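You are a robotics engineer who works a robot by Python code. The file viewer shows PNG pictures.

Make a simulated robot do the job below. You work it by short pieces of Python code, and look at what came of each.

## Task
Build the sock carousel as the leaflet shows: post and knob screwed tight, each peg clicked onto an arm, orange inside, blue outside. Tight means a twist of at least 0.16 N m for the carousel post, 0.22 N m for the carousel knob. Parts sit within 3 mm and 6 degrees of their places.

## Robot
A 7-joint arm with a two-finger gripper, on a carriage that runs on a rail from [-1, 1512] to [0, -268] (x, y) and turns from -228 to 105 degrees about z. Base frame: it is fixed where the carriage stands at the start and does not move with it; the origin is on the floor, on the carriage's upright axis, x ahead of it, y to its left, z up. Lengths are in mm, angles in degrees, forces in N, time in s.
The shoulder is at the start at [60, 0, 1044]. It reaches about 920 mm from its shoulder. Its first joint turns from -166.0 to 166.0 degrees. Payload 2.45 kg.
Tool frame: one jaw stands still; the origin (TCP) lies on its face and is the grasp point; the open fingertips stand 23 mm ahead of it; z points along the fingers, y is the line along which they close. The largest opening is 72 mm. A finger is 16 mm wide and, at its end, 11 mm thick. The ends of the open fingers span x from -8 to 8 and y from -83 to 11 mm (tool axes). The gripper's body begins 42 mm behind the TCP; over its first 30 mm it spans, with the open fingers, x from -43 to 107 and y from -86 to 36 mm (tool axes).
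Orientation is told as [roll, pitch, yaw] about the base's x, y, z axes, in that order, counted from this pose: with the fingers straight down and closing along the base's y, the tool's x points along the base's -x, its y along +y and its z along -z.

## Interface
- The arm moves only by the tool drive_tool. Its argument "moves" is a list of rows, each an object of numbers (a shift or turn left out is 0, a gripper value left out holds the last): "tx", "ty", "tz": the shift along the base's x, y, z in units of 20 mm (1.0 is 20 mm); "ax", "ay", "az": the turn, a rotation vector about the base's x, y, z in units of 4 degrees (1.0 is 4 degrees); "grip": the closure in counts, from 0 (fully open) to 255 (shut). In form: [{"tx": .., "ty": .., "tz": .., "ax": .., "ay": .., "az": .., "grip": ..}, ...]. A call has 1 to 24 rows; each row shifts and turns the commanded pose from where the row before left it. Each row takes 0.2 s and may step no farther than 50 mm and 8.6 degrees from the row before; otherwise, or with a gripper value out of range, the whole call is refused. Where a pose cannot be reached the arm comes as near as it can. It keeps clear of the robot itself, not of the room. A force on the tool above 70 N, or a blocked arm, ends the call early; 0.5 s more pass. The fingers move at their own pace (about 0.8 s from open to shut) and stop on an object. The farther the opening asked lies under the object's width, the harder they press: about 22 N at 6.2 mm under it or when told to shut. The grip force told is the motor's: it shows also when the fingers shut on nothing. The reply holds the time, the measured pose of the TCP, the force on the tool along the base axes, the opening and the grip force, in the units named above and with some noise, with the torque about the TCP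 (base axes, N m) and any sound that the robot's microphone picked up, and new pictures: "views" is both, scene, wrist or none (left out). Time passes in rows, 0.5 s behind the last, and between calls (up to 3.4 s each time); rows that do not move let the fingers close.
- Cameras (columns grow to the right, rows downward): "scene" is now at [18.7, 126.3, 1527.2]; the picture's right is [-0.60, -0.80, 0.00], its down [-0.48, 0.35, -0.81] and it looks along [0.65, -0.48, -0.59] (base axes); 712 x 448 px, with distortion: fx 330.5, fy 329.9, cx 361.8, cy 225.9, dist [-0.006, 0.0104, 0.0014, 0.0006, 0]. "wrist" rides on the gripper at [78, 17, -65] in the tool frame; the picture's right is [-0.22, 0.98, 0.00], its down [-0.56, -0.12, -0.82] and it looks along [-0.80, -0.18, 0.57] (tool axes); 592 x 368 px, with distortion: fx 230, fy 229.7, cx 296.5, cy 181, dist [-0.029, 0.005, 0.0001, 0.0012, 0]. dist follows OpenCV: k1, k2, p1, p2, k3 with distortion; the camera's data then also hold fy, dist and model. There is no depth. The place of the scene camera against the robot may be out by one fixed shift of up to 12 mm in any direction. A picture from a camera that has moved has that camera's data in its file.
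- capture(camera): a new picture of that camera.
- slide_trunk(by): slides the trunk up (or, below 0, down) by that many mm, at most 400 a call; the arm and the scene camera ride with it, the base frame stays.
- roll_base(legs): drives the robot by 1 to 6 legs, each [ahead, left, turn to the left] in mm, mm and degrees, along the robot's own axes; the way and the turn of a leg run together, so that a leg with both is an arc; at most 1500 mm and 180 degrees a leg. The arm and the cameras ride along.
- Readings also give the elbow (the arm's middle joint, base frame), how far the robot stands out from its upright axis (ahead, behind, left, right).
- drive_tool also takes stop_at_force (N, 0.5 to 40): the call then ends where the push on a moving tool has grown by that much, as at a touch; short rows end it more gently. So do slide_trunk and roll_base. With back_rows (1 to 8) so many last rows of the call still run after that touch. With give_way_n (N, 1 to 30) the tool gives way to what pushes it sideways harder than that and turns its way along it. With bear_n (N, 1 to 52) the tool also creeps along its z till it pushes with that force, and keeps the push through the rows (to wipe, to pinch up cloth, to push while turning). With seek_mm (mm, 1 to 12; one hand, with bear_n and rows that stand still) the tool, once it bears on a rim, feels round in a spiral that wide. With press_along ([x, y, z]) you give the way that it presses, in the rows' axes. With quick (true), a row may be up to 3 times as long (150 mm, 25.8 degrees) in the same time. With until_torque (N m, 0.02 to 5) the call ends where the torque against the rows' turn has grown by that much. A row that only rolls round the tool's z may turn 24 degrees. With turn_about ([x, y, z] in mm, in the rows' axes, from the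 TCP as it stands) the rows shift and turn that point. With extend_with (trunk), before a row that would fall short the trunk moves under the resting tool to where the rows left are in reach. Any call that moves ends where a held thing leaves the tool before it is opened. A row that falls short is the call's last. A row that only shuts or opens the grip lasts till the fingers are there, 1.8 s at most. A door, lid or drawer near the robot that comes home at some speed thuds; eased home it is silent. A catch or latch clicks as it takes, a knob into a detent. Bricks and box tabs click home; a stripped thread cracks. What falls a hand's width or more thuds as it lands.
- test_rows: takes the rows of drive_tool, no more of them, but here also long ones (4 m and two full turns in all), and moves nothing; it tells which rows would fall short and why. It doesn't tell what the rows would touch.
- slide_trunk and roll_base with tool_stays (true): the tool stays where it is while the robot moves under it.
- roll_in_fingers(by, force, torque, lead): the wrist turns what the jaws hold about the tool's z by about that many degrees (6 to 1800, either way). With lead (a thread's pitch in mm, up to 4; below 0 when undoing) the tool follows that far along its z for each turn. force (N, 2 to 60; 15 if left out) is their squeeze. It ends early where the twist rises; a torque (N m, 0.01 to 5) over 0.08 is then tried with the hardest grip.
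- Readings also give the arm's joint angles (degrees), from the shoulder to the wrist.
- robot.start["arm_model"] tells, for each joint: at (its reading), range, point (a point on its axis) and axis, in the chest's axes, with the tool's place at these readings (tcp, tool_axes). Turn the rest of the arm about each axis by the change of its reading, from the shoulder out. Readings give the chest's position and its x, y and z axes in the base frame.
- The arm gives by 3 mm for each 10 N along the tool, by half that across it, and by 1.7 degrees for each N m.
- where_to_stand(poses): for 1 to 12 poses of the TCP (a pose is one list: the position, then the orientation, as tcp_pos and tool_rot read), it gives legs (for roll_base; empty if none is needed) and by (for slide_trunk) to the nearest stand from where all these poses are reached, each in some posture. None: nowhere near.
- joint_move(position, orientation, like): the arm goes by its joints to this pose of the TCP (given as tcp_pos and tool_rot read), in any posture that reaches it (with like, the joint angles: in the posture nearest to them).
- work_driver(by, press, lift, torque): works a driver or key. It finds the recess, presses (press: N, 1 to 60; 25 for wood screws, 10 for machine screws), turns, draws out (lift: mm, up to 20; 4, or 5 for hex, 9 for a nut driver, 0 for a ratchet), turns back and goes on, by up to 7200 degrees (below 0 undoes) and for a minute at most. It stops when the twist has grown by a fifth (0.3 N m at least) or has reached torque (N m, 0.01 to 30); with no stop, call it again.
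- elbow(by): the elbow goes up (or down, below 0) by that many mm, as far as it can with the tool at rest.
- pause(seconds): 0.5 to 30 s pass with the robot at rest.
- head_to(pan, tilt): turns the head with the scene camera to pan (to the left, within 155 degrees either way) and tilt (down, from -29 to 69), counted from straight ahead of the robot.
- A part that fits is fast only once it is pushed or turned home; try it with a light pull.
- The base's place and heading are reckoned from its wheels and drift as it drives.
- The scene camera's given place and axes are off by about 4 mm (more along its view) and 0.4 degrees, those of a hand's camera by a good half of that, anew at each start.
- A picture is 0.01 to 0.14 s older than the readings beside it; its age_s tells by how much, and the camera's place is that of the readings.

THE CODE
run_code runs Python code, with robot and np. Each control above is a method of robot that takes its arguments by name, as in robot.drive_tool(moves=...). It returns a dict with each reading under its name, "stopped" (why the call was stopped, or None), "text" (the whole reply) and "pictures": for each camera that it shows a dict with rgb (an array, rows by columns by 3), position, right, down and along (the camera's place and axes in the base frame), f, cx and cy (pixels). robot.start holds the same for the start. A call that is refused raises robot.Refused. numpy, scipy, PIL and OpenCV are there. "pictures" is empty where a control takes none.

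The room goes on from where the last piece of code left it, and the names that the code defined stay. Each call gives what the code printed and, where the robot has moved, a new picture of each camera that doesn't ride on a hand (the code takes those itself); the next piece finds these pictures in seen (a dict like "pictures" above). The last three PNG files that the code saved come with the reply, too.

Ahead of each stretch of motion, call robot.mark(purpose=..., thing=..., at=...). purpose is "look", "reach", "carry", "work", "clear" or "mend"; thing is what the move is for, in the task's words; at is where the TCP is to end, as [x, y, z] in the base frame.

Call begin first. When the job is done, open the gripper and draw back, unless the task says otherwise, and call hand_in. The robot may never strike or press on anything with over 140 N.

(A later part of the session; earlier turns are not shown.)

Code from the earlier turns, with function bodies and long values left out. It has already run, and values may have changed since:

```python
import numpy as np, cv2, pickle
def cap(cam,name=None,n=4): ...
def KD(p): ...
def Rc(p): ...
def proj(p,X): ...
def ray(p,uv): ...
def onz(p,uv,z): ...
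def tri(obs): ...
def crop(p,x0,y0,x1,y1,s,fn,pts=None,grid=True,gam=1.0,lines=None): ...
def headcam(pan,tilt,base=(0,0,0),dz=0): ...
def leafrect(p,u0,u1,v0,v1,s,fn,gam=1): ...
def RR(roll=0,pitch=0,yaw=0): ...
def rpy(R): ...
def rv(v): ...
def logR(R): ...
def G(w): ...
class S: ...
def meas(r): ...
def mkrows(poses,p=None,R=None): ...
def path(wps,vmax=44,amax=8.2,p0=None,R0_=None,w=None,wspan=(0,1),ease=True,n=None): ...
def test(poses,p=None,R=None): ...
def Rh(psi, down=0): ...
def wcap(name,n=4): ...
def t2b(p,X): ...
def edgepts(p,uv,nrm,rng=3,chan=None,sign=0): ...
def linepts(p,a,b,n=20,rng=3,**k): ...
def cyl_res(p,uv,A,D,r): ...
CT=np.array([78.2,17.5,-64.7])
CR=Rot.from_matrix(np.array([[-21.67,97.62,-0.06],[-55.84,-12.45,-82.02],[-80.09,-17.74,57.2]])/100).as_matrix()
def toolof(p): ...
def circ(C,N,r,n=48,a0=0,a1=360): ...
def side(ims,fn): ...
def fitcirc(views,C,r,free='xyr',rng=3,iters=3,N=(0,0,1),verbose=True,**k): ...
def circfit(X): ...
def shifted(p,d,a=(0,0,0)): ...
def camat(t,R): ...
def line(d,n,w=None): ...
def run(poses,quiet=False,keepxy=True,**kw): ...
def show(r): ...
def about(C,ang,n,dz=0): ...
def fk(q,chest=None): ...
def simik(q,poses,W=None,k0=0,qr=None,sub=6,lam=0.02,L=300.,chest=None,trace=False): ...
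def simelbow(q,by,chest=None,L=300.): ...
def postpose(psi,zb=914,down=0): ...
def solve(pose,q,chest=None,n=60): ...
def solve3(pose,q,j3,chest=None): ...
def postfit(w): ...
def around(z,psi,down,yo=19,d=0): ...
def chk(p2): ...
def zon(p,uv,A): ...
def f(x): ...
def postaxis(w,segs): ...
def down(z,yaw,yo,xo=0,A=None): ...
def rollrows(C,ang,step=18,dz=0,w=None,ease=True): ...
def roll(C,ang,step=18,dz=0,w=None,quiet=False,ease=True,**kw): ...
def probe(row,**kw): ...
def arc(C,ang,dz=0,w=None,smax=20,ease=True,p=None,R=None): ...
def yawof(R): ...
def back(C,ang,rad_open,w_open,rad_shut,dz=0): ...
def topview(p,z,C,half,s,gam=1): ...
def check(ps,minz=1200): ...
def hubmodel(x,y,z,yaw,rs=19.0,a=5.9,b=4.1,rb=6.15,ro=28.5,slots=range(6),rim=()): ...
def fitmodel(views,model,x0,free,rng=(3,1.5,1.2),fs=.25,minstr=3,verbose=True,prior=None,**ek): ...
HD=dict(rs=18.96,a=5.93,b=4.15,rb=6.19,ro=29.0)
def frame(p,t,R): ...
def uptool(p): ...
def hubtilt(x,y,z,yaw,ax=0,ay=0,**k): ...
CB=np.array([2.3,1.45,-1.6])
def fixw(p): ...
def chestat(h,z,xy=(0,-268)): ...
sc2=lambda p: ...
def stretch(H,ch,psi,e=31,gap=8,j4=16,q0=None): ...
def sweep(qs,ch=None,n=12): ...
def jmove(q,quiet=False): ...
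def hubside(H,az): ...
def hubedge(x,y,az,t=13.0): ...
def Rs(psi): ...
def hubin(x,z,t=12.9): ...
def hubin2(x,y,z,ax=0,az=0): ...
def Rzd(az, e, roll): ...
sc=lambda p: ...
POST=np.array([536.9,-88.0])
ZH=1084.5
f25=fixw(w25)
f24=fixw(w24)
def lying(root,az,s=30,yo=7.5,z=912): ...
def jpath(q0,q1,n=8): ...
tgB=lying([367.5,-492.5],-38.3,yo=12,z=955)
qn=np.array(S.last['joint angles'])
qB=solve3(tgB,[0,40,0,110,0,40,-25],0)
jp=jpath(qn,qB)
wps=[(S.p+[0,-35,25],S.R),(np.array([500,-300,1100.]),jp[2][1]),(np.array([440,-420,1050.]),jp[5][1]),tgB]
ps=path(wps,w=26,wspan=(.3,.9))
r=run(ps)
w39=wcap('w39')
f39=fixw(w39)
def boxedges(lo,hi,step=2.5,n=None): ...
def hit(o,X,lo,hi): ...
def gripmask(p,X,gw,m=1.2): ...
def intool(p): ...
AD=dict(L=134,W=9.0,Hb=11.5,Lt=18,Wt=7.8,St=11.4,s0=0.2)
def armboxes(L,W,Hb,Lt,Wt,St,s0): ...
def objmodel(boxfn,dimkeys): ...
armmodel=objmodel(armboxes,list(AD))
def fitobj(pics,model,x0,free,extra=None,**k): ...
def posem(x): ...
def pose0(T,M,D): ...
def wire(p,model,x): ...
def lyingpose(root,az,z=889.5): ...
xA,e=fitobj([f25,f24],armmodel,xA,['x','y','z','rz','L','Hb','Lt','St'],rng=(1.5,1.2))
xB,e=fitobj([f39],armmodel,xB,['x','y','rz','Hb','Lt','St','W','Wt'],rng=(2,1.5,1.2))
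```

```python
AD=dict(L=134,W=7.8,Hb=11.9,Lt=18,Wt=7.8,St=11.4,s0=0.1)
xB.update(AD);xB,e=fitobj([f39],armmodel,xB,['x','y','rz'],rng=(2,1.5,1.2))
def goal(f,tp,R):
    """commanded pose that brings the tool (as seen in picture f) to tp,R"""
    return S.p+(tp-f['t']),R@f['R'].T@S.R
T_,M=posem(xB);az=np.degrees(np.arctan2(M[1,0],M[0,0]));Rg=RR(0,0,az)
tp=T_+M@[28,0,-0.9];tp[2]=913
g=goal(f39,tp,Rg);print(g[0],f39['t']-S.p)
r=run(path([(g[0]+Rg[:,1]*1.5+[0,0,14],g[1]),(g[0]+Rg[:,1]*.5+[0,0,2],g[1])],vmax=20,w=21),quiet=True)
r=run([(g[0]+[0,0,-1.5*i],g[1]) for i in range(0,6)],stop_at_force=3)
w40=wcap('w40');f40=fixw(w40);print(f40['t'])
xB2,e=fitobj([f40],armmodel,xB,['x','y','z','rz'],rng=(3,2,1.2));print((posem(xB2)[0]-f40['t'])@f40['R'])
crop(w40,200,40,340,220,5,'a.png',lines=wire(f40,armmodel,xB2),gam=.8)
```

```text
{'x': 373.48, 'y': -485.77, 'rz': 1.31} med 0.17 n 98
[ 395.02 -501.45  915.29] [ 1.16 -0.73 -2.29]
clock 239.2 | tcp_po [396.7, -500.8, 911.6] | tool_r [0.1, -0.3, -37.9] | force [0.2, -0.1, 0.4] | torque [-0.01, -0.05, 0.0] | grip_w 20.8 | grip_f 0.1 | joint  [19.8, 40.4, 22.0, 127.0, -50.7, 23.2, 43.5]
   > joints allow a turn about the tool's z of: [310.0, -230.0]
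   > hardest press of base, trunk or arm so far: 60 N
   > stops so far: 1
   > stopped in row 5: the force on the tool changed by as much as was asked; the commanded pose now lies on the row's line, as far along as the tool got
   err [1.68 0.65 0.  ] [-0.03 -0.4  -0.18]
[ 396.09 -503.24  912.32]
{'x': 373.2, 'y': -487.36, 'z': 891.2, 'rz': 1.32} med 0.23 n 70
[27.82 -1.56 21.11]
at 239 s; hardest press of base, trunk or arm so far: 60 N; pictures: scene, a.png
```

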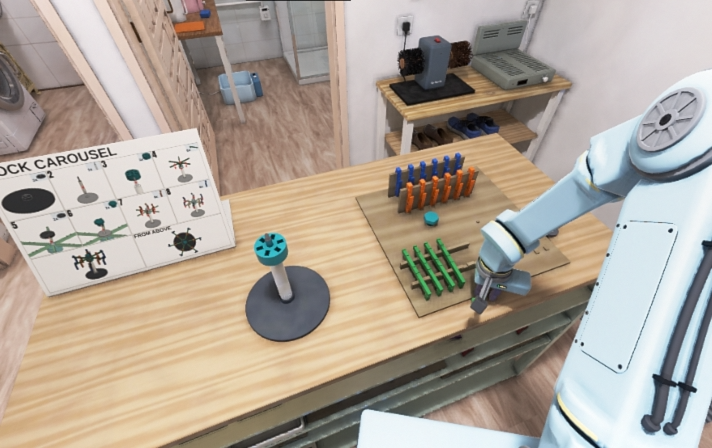

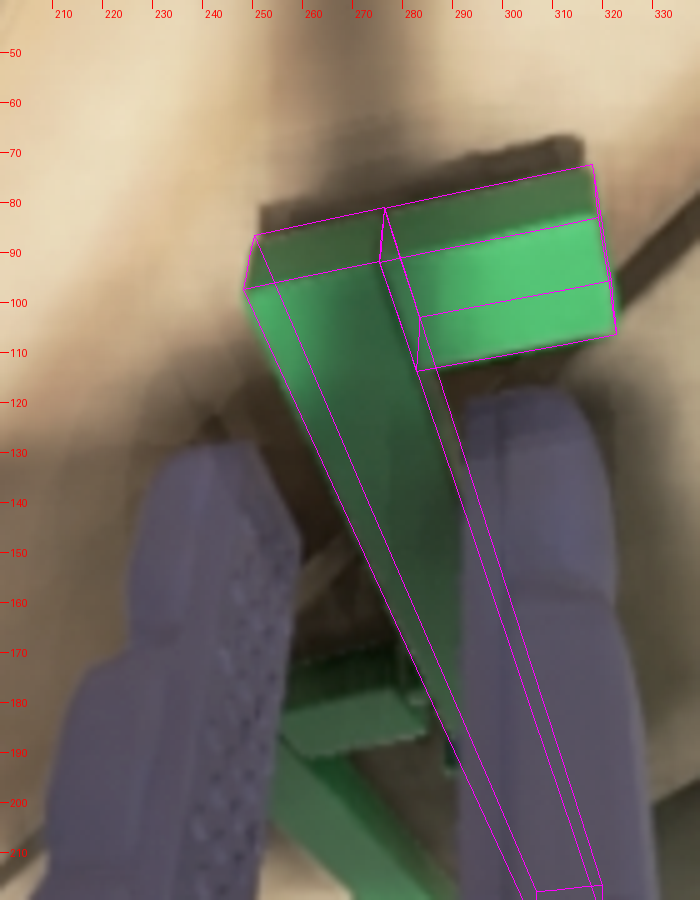

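```python
p=S.p-S.R[:,1]*1.3+[0,0,-0.6]
r=run([(p,S.R,15),(p,S.R,0),(p,S.R),(p,S.R)])
w41=wcap('w41');c=intool(w41)
Mi=np.array([[-1,0,0],[0,0,-1],[0,-1,0.]]).T
Mi=np.c_[[-1,0,0],np.cross([0,-1,0],[-1,0,0]),[0,-1,0.]]
xi,e=fitobj([c],armmodel,pose0([27.8,0,21],Mi,AD),['x','y','z','ry'],rng=(3,2,1.2))
crop(w41,200,40,340,220,5,'a.png',lines=wire(c,armmodel,xi)+[proj(c,[[8,0,-20],[8,0,23],[8,11,23]]),proj(c,[[8,-r['grip_width'],-20],[8,-r['grip_width'],23],[-8,-r['grip_width'],23]])],gam=.8)
```

```text
clock 240.4 | tcp_po [394.5, -503.3, 910.0] | tool_r [0.2, -0.2, -37.8] | force [-0.5, 0.9, 2.8] | torque [0.06, -0.02, 0.02] | grip_w 10.8 | grip_f 21.5 | joint  [20.1, 40.4, 22.0, 127.1, -50.7, 23.1, 43.3]
   > mean force: [0.51, 1.0, 2.94]
   > joints allow a turn about the tool's z of: [310.0, -230.0]
   > hardest press of base, trunk or arm so far: 60 N
   > stops so far: 1
   err [ 0.27 -0.82 -1.  ] [ 0.11 -0.38 -0.08]
{'x': 26.59, 'y': 0.57, 'z': 22.02, 'ry': -3.16} med 0.18 n 60
at 240 s; hardest press of base, trunk or arm so far: 60 N; pictures: scene, a.png
```

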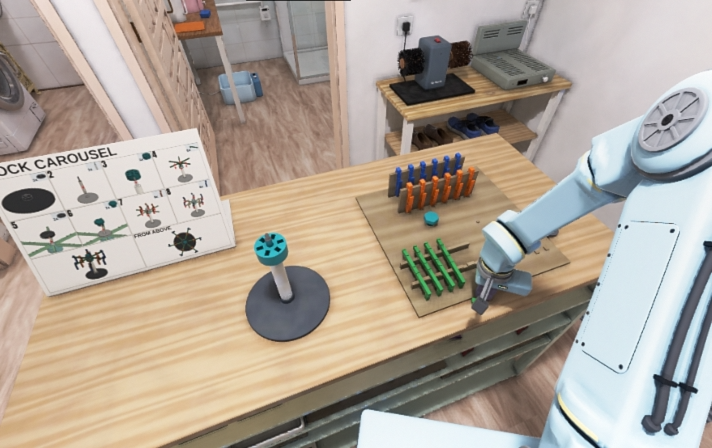

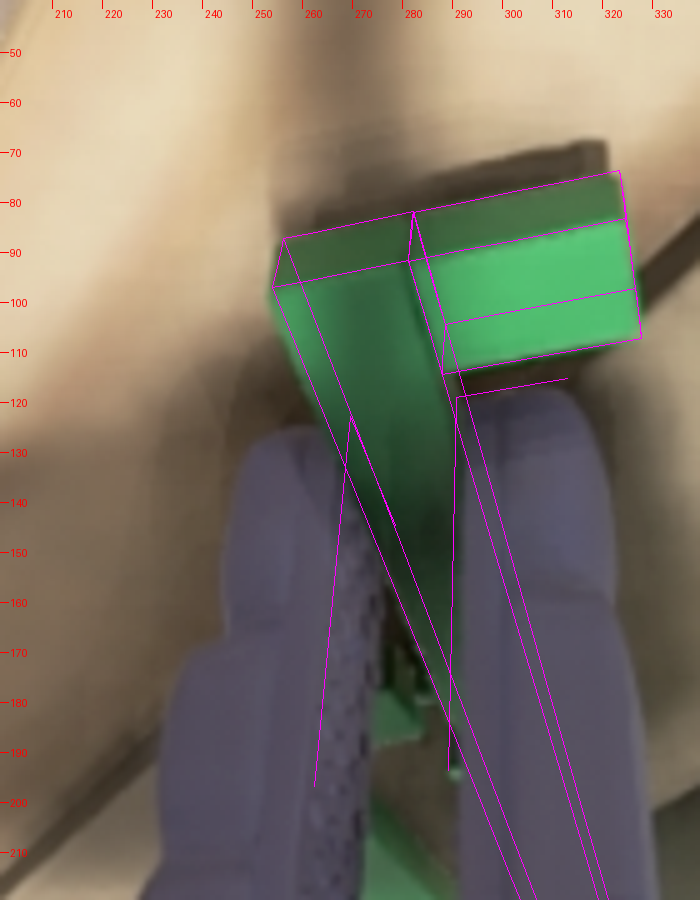

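```python
xi,e=fitobj([c],armmodel,pose0([27.8,0.4,20.5],Mi,AD),['x','y','z'],rng=(3,2,1.2))
xi2,e=fitobj([c],armmodel,xi,['x','y','z','ry','rz'],rng=(3,2,1.2))
crop(w41,200,40,340,220,5,'a.png',lines=wire(c,armmodel,xi),pts=e[0],gam=.8)
def armgoal(ph,dz,xin,hubc=None):
    """tool pose that holds the arm (in-hand pose xin) over the slot at azimuth ph, its underside dz above the hub"""
    Ti,Mi_=posem(xin);Mw=rv([0,0,ph]);Tw=np.r_[POST if hubc is None else hubc,ZH+dz]+Mw@[18.96-5.8,0,0]
    R=Mw@Mi_.T;return (Tw-R@Ti,R)
tg=armgoal(155,50,xi);print(tg)
qn=np.array(S.last['joint angles']);qG=solve3(tg,[-15,34,25,134,95,84,71],25);print(qG)
jp=jpath(qn,qG)
for t,R in jp: print(t.round(0),R[:,2],'arm dir',-R[:,0])
wps=[(S.p+[0,0,45],S.R),(np.array([420,-440,1080.]),jp[1][1]),(np.array([440,-330,1150.]),jp[3][1]),(np.array([470,-200,1175.]),jp[5][1]),tg]
ps=path(wps,vmax=40);check(ps)
Ti,Mi_=posem(xi)
print([ (q[0]+q[1]@(Ti+Mi_@[134,0,0])).round(0).tolist() for q in ps[::3]])
```

```text
{'x': 27.41, 'y': 0.57, 'z': 20.81} med 0.26 n 59
{'x': 26.58, 'y': 0.6, 'z': 22.08, 'ry': -3.02, 'rz': 0.28} med 0.18 n 60
(array([ 491.34,  -89.71, 1135.07]), array([[ 0.91,  0.  ,  0.42],
       [-0.42,  0.  ,  0.91],
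       [ 0.  , -1.  ,  0.  ]]))
[-14.65  32.22  25.   133.62  95.12  83.45  73.67]
[ 384. -450.  920.] [-0.12  0.12 -0.99] arm dir [ 0.53 -0.83 -0.17]
[ 377. -389.  935.] [-0.21  0.29 -0.93] arm dir [ 0.2  -0.92 -0.33]
[ 376. -322.  957.] [-0.25  0.48 -0.84] arm dir [-0.16 -0.88 -0.45]
[ 384. -256.  987.] [-0.23  0.67 -0.71] arm dir [-0.48 -0.71 -0.52]
[ 402. -195. 1023.] [-0.14  0.83 -0.54] arm dir [-0.75 -0.45 -0.5 ]
[ 427. -145. 1062.] [ 0.01  0.94 -0.35] arm dir [-0.91 -0.14 -0.39]
[ 458. -109. 1100.] [ 0.2   0.97 -0.17] arm dir [-0.96  0.17 -0.22]
[ 491.  -90. 1135.] [ 0.42  0.91 -0.  ] arm dir [-0.91  0.42  0.  ]
rows 24 end q [ -5.  36.  38. 134.  98.  75.  73.] | margins [136.  80. 109.  13.  66.  74.  84.] | min|j6| 27.0 | elbow z 1399.0 | err 0.0
[[479.0, -567.0, 910.0], [462.0, -569.0, 981.0], [439.0, -535.0, 1024.0], [408.0, -471.0, 1056.0], [382.0, -380.0, 1082.0], [372.0, -273.0, 1108.0], [376.0, -165.0, 1130.0], [391.0, -68.0, 1137.0]]
at 240 s; hardest press of base, trunk or arm so far: 60 N; pictures: a.png
```

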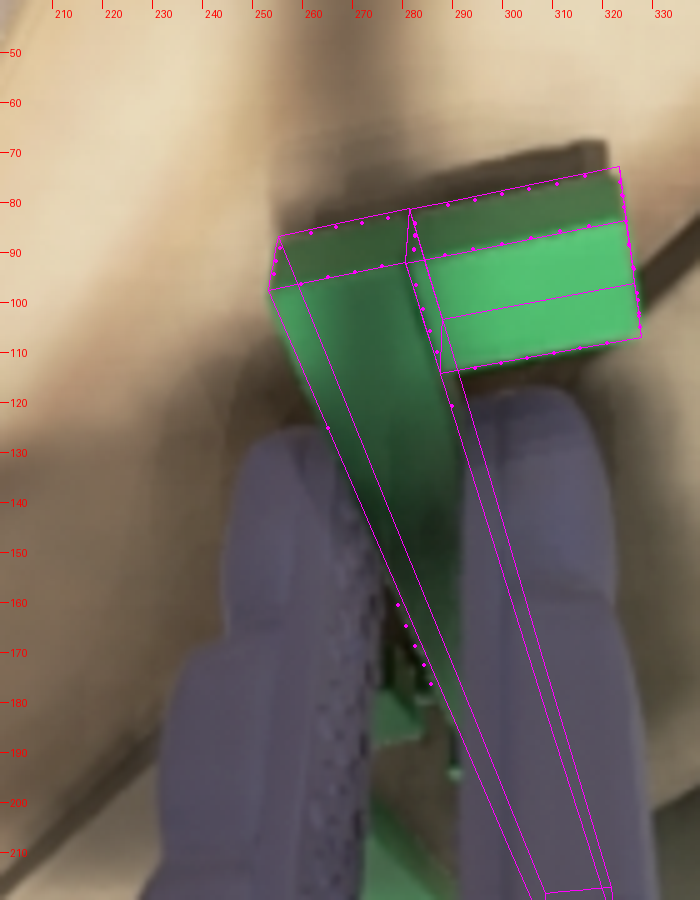

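```python
robot.mark(purpose='carry',thing='carousel arm',at=armgoal(155,0,xi)[0].round().tolist())
r=run(ps[:2],quiet=True);w42=wcap('w42',2)
x2,e=fitobj([intool(w42)],armmodel,xi,['x','y','z'],rng=(3,2,1.2))
if r['grip_width']>10 and abs(x2['z']-xi['z'])<1:
    r=run(ps[2:]);print(r['elbow'])
w43=wcap('w43');s25=cap('scene','s25',8)
crop(w43,150,0,500,240,4,'a.png');crop(s25,220,190,340,330,7,'b.png')
```

```text
{'x': 27.06, 'y': 0.59, 'z': 21.33} med 0.24 n 60
clock 246.0 | tcp_po [493.8, -89.4, 1134.1] | tool_r [-90.0, 0.0, 155.0] | force [0.6, -0.2, -0.9] | torque [-0.01, -0.02, -0.01] | grip_w 10.8 | grip_f 22.0 | joint  [-4.7, 36.0, 37.9, 133.3, 98.2, 74.7, 72.5]
   > joints allow a turn about the tool's z of: [100.0, -240.0]
   > hardest press of base, trunk or arm so far: 60 N
   > stops so far: 1
   err [ 2.46  0.31 -0.97] [ 0. -0. -0.]
[300.3, -380.8, 1411.9]
at 246 s; hardest press of base, trunk or arm so far: 60 N; pictures: scene, a.png, b.png
```

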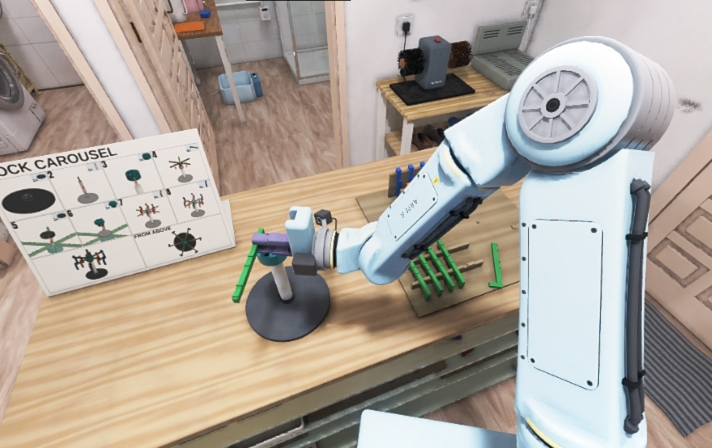

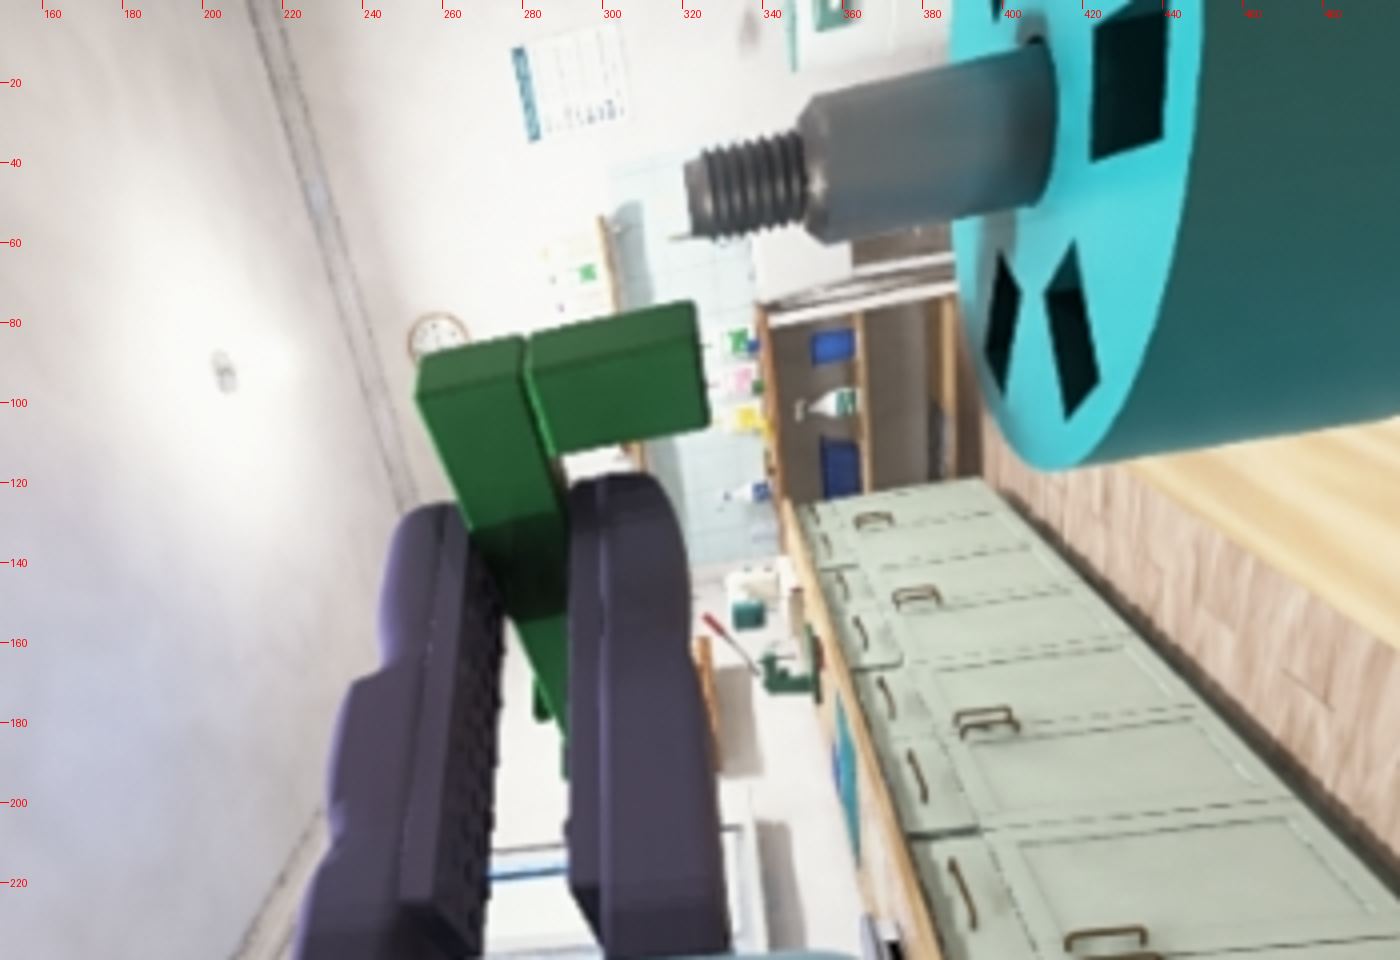

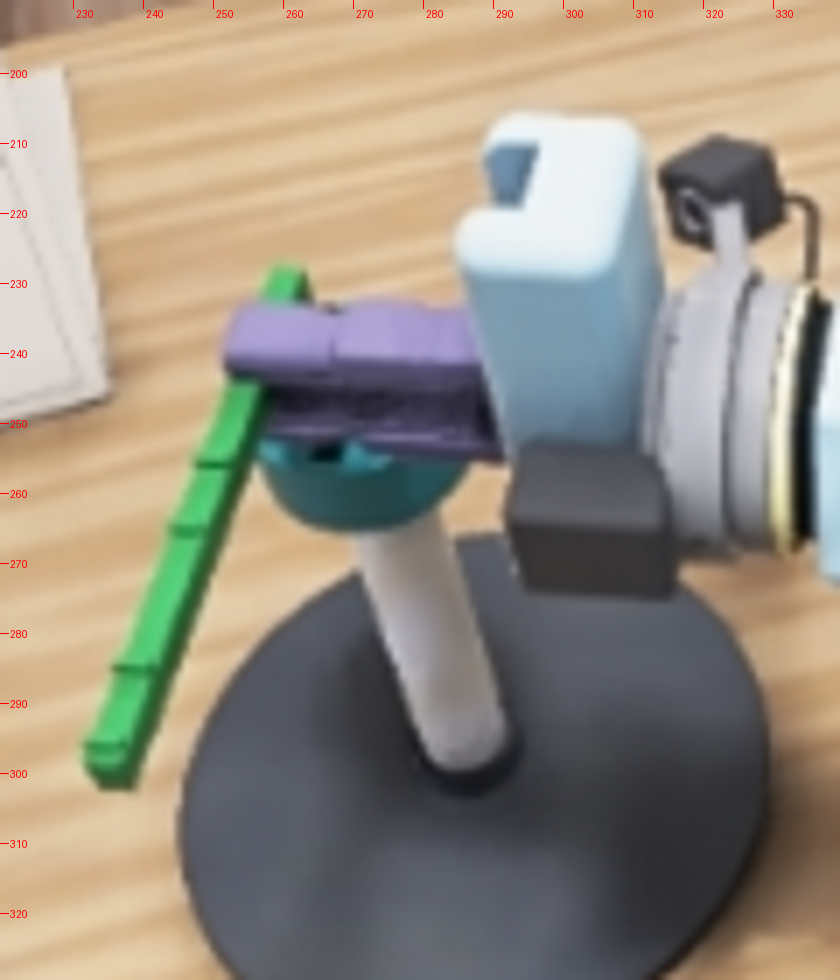

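```python
f43=fixw(w43);q25=sc(s25)
def hubmask(f,hubc,extra=None):
    def m(uv,X):
        ok=gripmask(f,X,f['gw']);o=np.array(f['position'])
        # hidden by the spindle
        d=X-o;s=np.clip(((hubc-o[:2])@d[:,:2].T)/(d[:,:2]**2).sum(1),0,1);Q=o+s[:,None]*d
        ok&=~((np.linalg.norm(Q[:,:2]-hubc,axis=1)<7)&(Q[:,2]<ZH+32)&(s<.999))
        if extra is not None: ok&=extra(uv,X)
        return ok
    return m
H0={**HD,'rb':0}
hx,e=fitmodel([(f43,dict(rim=np.arange(0,360,6)),hubmask(f43,POST))],hubtilt,dict(x=536.9,y=-88,z=ZH,yaw=35,ax=0,ay=0,**H0),['x','y','z','yaw'],rng=(6,3,1.5,1.2))
hx2,e=fitmodel([(f43,dict(rim=np.arange(0,360,6)),hubmask(f43,POST))],hubtilt,hx,['x','y','z','yaw','ax','ay'],rng=(1.5,1.2))
Ti,Mi_=posem(xi);xa=pose0(f43['t']+f43['R']@Ti,f43['R']@Mi_,AD)
xs,_=fitobj([{**q25,'t':f43['t'],'R':f43['R'],'gw':10.8} if False else q25],armmodel,xa,['x','y','rz'],extra=lambda p,uv,Y:(Y[:,0]>42)|((Y[:,0]<12)&(Y[:,2]>11)),rng=(3,2,1.2))
xa['rz']=xs['rz']
xa,ea=fitobj([f43],armmodel,xa,['x','y','z'])
xa2,_=fitobj([f43],armmodel,xa,['x','y','z','rz'])
xa3,_=fitobj([f43],armmodel,xa,['x','y','W','Wt','Hb','Lt','St'])
print((posem(xa)[0]-f43['t'])@f43['R'])
crop(w43,240,0,460,200,6,'a.png',pts=np.vstack([proj(f43,hubtilt(**hx,rim=np.arange(0,360,6))[0])]),lines=wire(f43,armmodel,xa))
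```

```text
{'x': 537.74, 'y': -88.26, 'z': 1085.72, 'yaw': 34.74} med 0.08 n 74
{'x': 537.76, 'y': -88.33, 'z': 1085.75, 'yaw': 34.69, 'ax': 0.01, 'ay': -0.07} med 0.08 n 74
{'x': 525.22, 'y': -85.6, 'rz': 0.18} med 0.18 n 83
{'x': 527.31, 'y': -81.28, 'z': 1133.64} med 0.21 n 59
{'x': 527.12, 'y': -81.32, 'z': 1133.65, 'rz': 4.73} med 0.14 n 59
{'x': 527.29, 'y': -83.13, 'W': 6.92, 'Wt': 6.48, 'Hb': 11.53, 'Lt': 18.02, 'St': 11.25} med 0.1 n 59
[27.17  0.45 21.31]
at 246 s; hardest press of base, trunk or arm so far: 60 N; pictures: a.png
```

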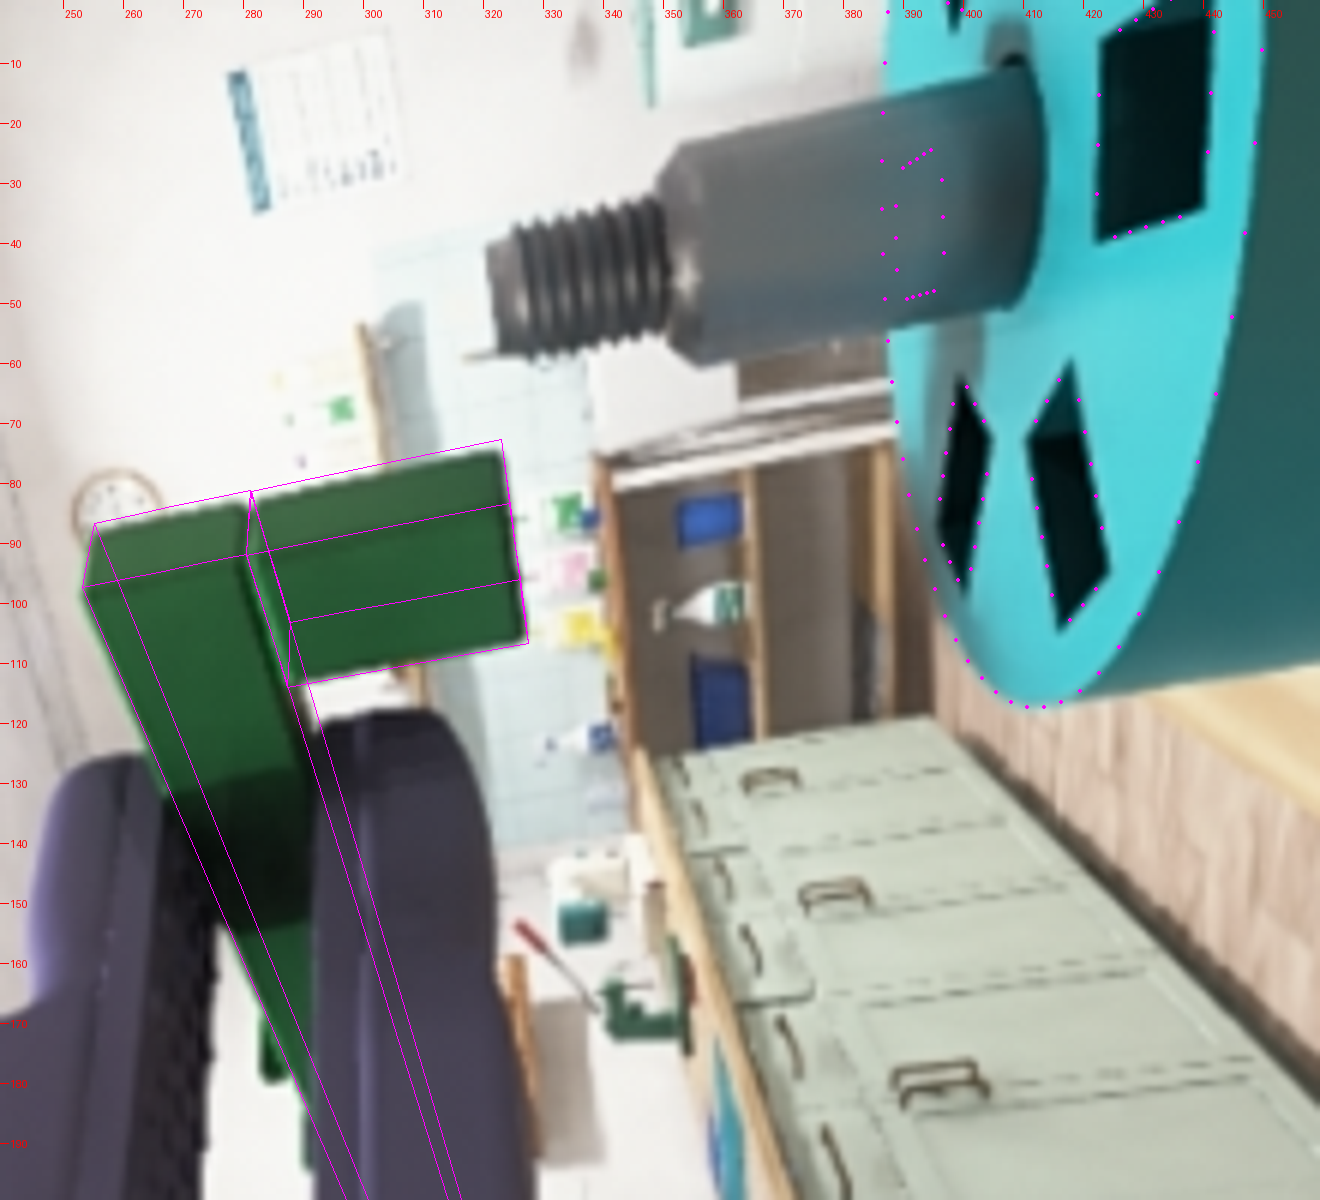

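```python
BEV=0.3
def objmodel(boxfn,dimkeys):
    def model(x,y,z,rx,ry,rz,Rb,**d):
        M=rv([rx,ry,rz])@Rb;B=[(np.array(lo,float)+BEV,np.array(hi,float)-BEV,n) for lo,hi,n in boxfn(**{k:d[k] for k in dimkeys})];E=[boxedges(lo,hi,n=n) for lo,hi,n in B]
        return np.vstack([e[0] for e in E])@M.T+[x,y,z],np.vstack([e[1] for e in E])@M.T,M,B
    return model
armmodel=objmodel(armboxes,list(AD))
c=intool(w43)
x0=pose0([28.2,0.6,19.3],Mi,dict(L=134,W=7.8,Hb=11.8,Lt=17.8,Wt=7.8,St=11.4,s0=0.0))
xi,e=fitobj([c],armmodel,x0,['x','y','W','Wt','Hb','Lt','St'])
xj,e=fitobj([intool(w42)],armmodel,x0,['x','y','W','Wt','Hb','Lt','St'])
xj,e=fitobj([intool(w41)],armmodel,x0,['x','y','W','Wt','Hb','Lt','St'])
for Hb,Lt in ((12,18),(11.8,17.8)):
    xj,e=fitobj([c],armmodel,{**x0,'Hb':Hb,'Lt':Lt},['x','y','z'])
crop(w43,240,60,340,200,8,'a.png',lines=wire(c,armmodel,xi))
```

```text
{'x': 28.37, 'y': 0.18, 'W': 7.47, 'Wt': 6.98, 'Hb': 11.43, 'Lt': 18.59, 'St': 11.91} med 0.06 n 63
{'x': 28.34, 'y': 0.7, 'W': 7.14, 'Wt': 7.13, 'Hb': 12.22, 'Lt': 18.2, 'St': 12.0} med 0.08 n 62
{'x': 28.42, 'y': 0.86, 'W': 7.39, 'Wt': 7.69, 'Hb': 12.89, 'Lt': 18.02, 'St': 11.89} med 0.12 n 63
{'x': 28.36, 'y': 0.77, 'z': 19.12} med 0.17 n 63
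{'x': 29.03, 'y': 0.97, 'z': 18.22} med 0.21 n 63
at 246 s; hardest press of base, trunk or arm so far: 60 N; pictures: a.png
```

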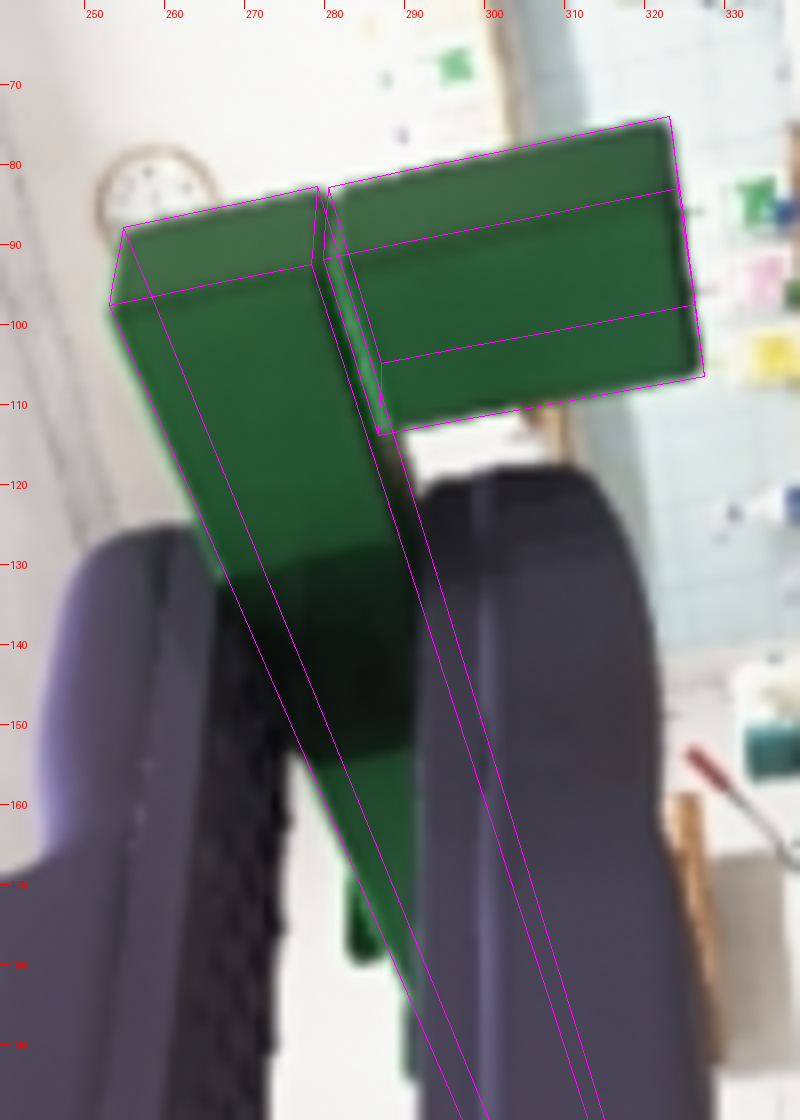

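```python
AD=dict(L=134,W=7.6,Hb=12,Lt=18,Wt=7.6,St=11.9,s0=0.0)
xi=pose0([28.36,0.7,19.2],rv([0,-0.18,0])@Mi,AD)
def armtarget(f,hx,k,xin,dz):
    Ti,Mi_=posem(xin);Mw=rv([0,0,hx['yaw']+60*k]);Tw=np.array([hx['x'],hx['y'],hx['z']+dz])+Mw@[13.0,0,0]
    R=Mw@Mi_.T;return goal(f,Tw-R@Ti,R)
g=armtarget(f43,hx,2,xi,0);print(g[0]-S.p,logR(g[1]@S.R.T))
r=run(path([(g[0]+[0,0,32],g[1]),(g[0]+[0,0,22],g[1])],vmax=15),quiet=True)
robot.mark(purpose='work',thing='carousel arm',at=g[0].round().tolist())
r=run([(g[0]+[0,0,22-2*i],g[1]) for i in range(1,13)],stop_at_force=5);print('depth left',S.p[2]-g[0][2])
w44=wcap('w44');crop(w44,220,0,420,200,5,'a.png')
```

```text
[ -1.56   1.26 -47.63] [ 0.05  0.09 -0.48]
clock 249.5 | tcp_po [490.6, -89.9, 1086.3] | tool_r [-90.0, -0.1, 154.6] | force [0.3, -0.2, 3.1] | torque [0.02, -0.06, 0.02] | grip_w 10.8 | grip_f 22.4 | joint  [-6.4, 43.7, 36.1, 134.2, 98.6, 77.0, 62.9]
   > joints allow a turn about the tool's z of: [110.0, -230.0]
   > hardest press of base, trunk or arm so far: 60 N
   > stops so far: 1
   err [ 0.82 -1.45  0.87] [-0.01  0.    0.08]
depth left -2.0
at 250 s; hardest press of base, trunk or arm so far: 60 N; pictures: scene, a.png
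```

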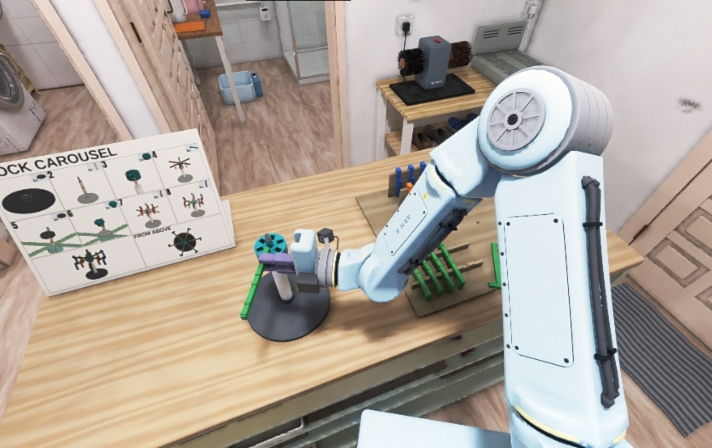

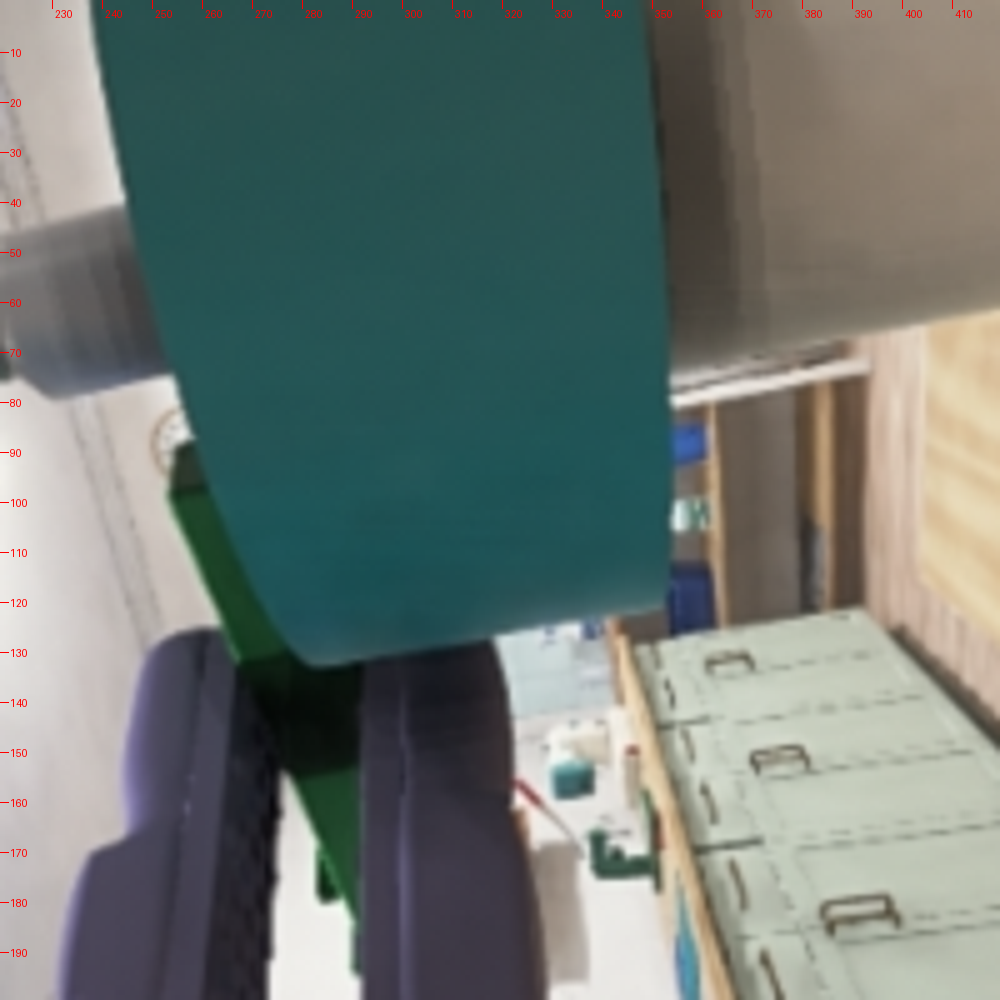

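```python
p=S.p.copy()
r=run([(p+[0,0,-1.0],S.R),(p+[0,0,-2.0],S.R),(p+[0,0,-2.0],S.R),(p+[0,0,-2.0],S.R)])
w45=wcap('w45');side([crop(w,220,40,380,200,4,None) for w in (w44,w45)],'a.png')
```

```text
clock 250.4 | tcp_po [489.9, -87.9, 1085.0] | tool_r [-90.4, 0.4, 154.7] | force [-1.0, 0.0, 7.8] | torque [0.09, -0.2, 0.03] | grip_w 11.2 | grip_f 22.1 | joint  [-6.4, 44.1, 36.2, 134.0, 98.3, 77.3, 62.3]
   > mean force: [-1.8, 0.35, 8.26]
   > joints allow a turn about the tool's z of: [110.0, -230.0]
   > hardest press of base, trunk or arm so far: 60 N
   > stops so far: 1
   err [0.12 0.55 1.57] [ 0.14 -0.62  0.18]
at 250 s; hardest press of base, trunk or arm so far: 60 N; pictures: scene, a.png
```

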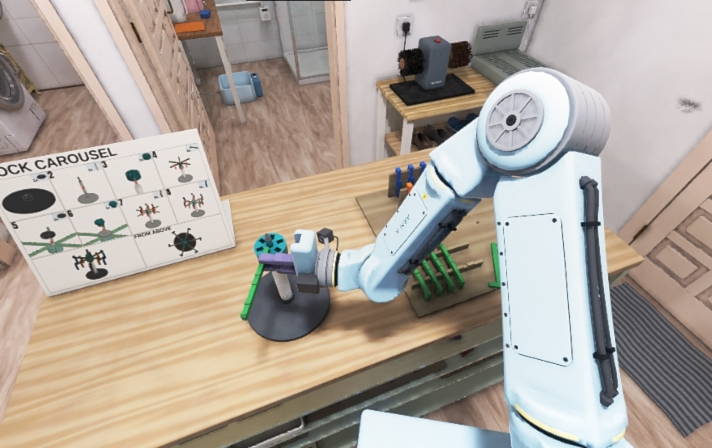

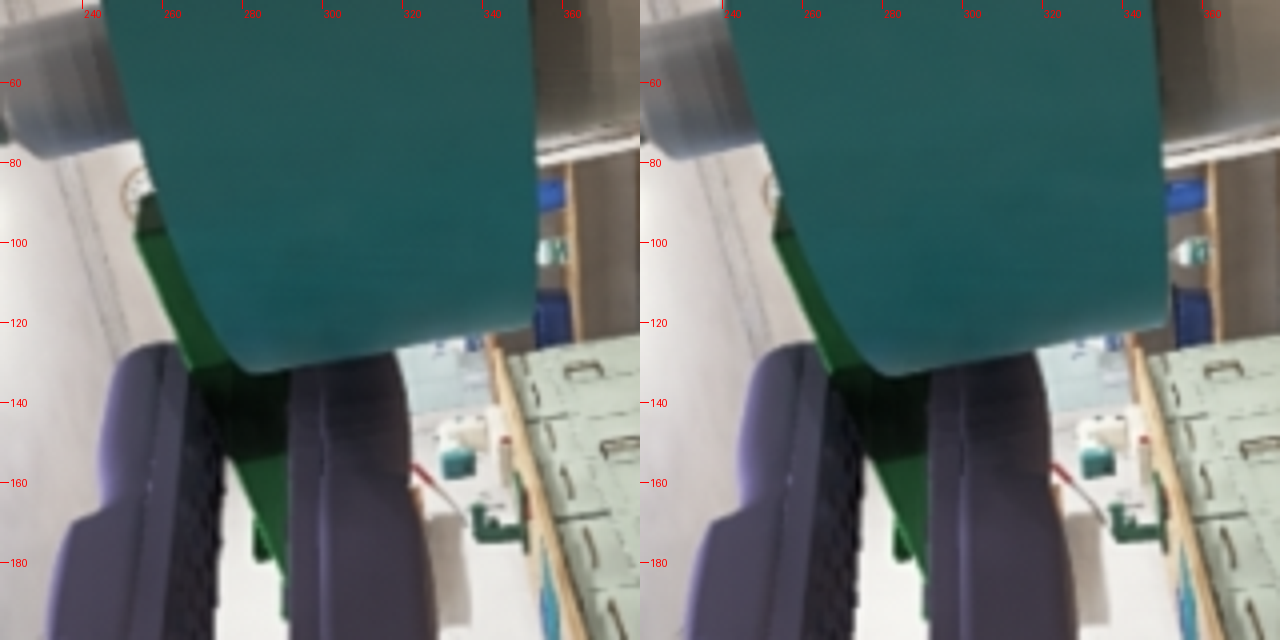

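```python
robot.mark(purpose='clear',thing='carousel arm',at=(S.p-S.R[:,2]*30).round().tolist())
p=S.p+[0,0,2.8];z=S.R[:,2]
r=run([(p,S.R),(p+[0,0,-.5],S.R,22),(p+[0,0,-3.5],S.R)],quiet=True)
tgA=lying([393,-558],-30.8,s=28,yo=11,z=950)
qn=np.array(S.last['joint angles']);qA=solve3(tgA,[20,40,20,120,-40,30,30],20);jp=jpath(qn,qA)
wps=[(p-z*22+[0,0,-3],S.R),(p-z*70+[0,0,10],S.R),(np.array([440,-290,1090.]),jp[2][1]),(np.array([425,-450,1040.]),jp[5][1]),tgA]
ps=path(wps);print([ (q[0]).round(0).tolist() for q in ps[:6]])
if check(ps):
    robot.mark(purpose='reach',thing='carousel arm',at=[424,-560,911])
    r=run(ps);print(r['elbow'])
    w46=wcap('w46');f46=fixw(w46)
    xA=pose0(*posem(xA),AD);xA['z']=891.5
    xA,e=fitobj([f46],armmodel,xA,['x','y','rz'],rng=(6,3,2,1.2))
    xA2,e=fitobj([f46],armmodel,xA,['x','y','z','rz'])
    crop(w46,200,0,380,220,5,'a.png',lines=wire(f46,armmodel,xA),gam=.8)
    s26=cap('scene','s26',8);crop(s26,220,215,340,330,7,'b.png')
```

```text
[[480.0, -108.0, 1083.0], [462.0, -145.0, 1095.0], [456.0, -171.0, 1096.0], [452.0, -192.0, 1096.0], [449.0, -209.0, 1095.0], [447.0, -224.0, 1095.0]]
rows 25 end q [ 24.  39.  23. 116. -38.  35.  13.] | margins [137.  74. 111.   7.  68.  84. 108.] | min|j6| 35.0 | elbow z 1374.0 | err 0.0
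clock 257.4 | tcp_po [426.1, -557.4, 950.0] | tool_r [0.2, -0.2, -30.8] | force [0.3, 0.4, 0.1] | torque [0.01, 0.02, 0.0] | grip_w 21.8 | grip_f 0.0 | joint  [24.0, 39.2, 23.2, 115.9, -38.1, 35.1, 13.1]
   > joints allow a turn about the tool's z of: [310.0, -200.0]
   > hardest press of base, trunk or arm so far: 60 N
   > stops so far: 1
   err [0.34 0.33 0.  ] [ 0.07 -0.27  0.  ]
[236.5, -508.7, 1395.0]
{'x': 396.75, 'y': -549.82, 'rz': 0.87} med 0.16 n 89
{'x': 396.41, 'y': -549.35, 'z': 892.86, 'rz': 0.95} med 0.17 n 88
at 257 s; hardest press of base, trunk or arm so far: 60 N; pictures: scene, a.png, b.png
```

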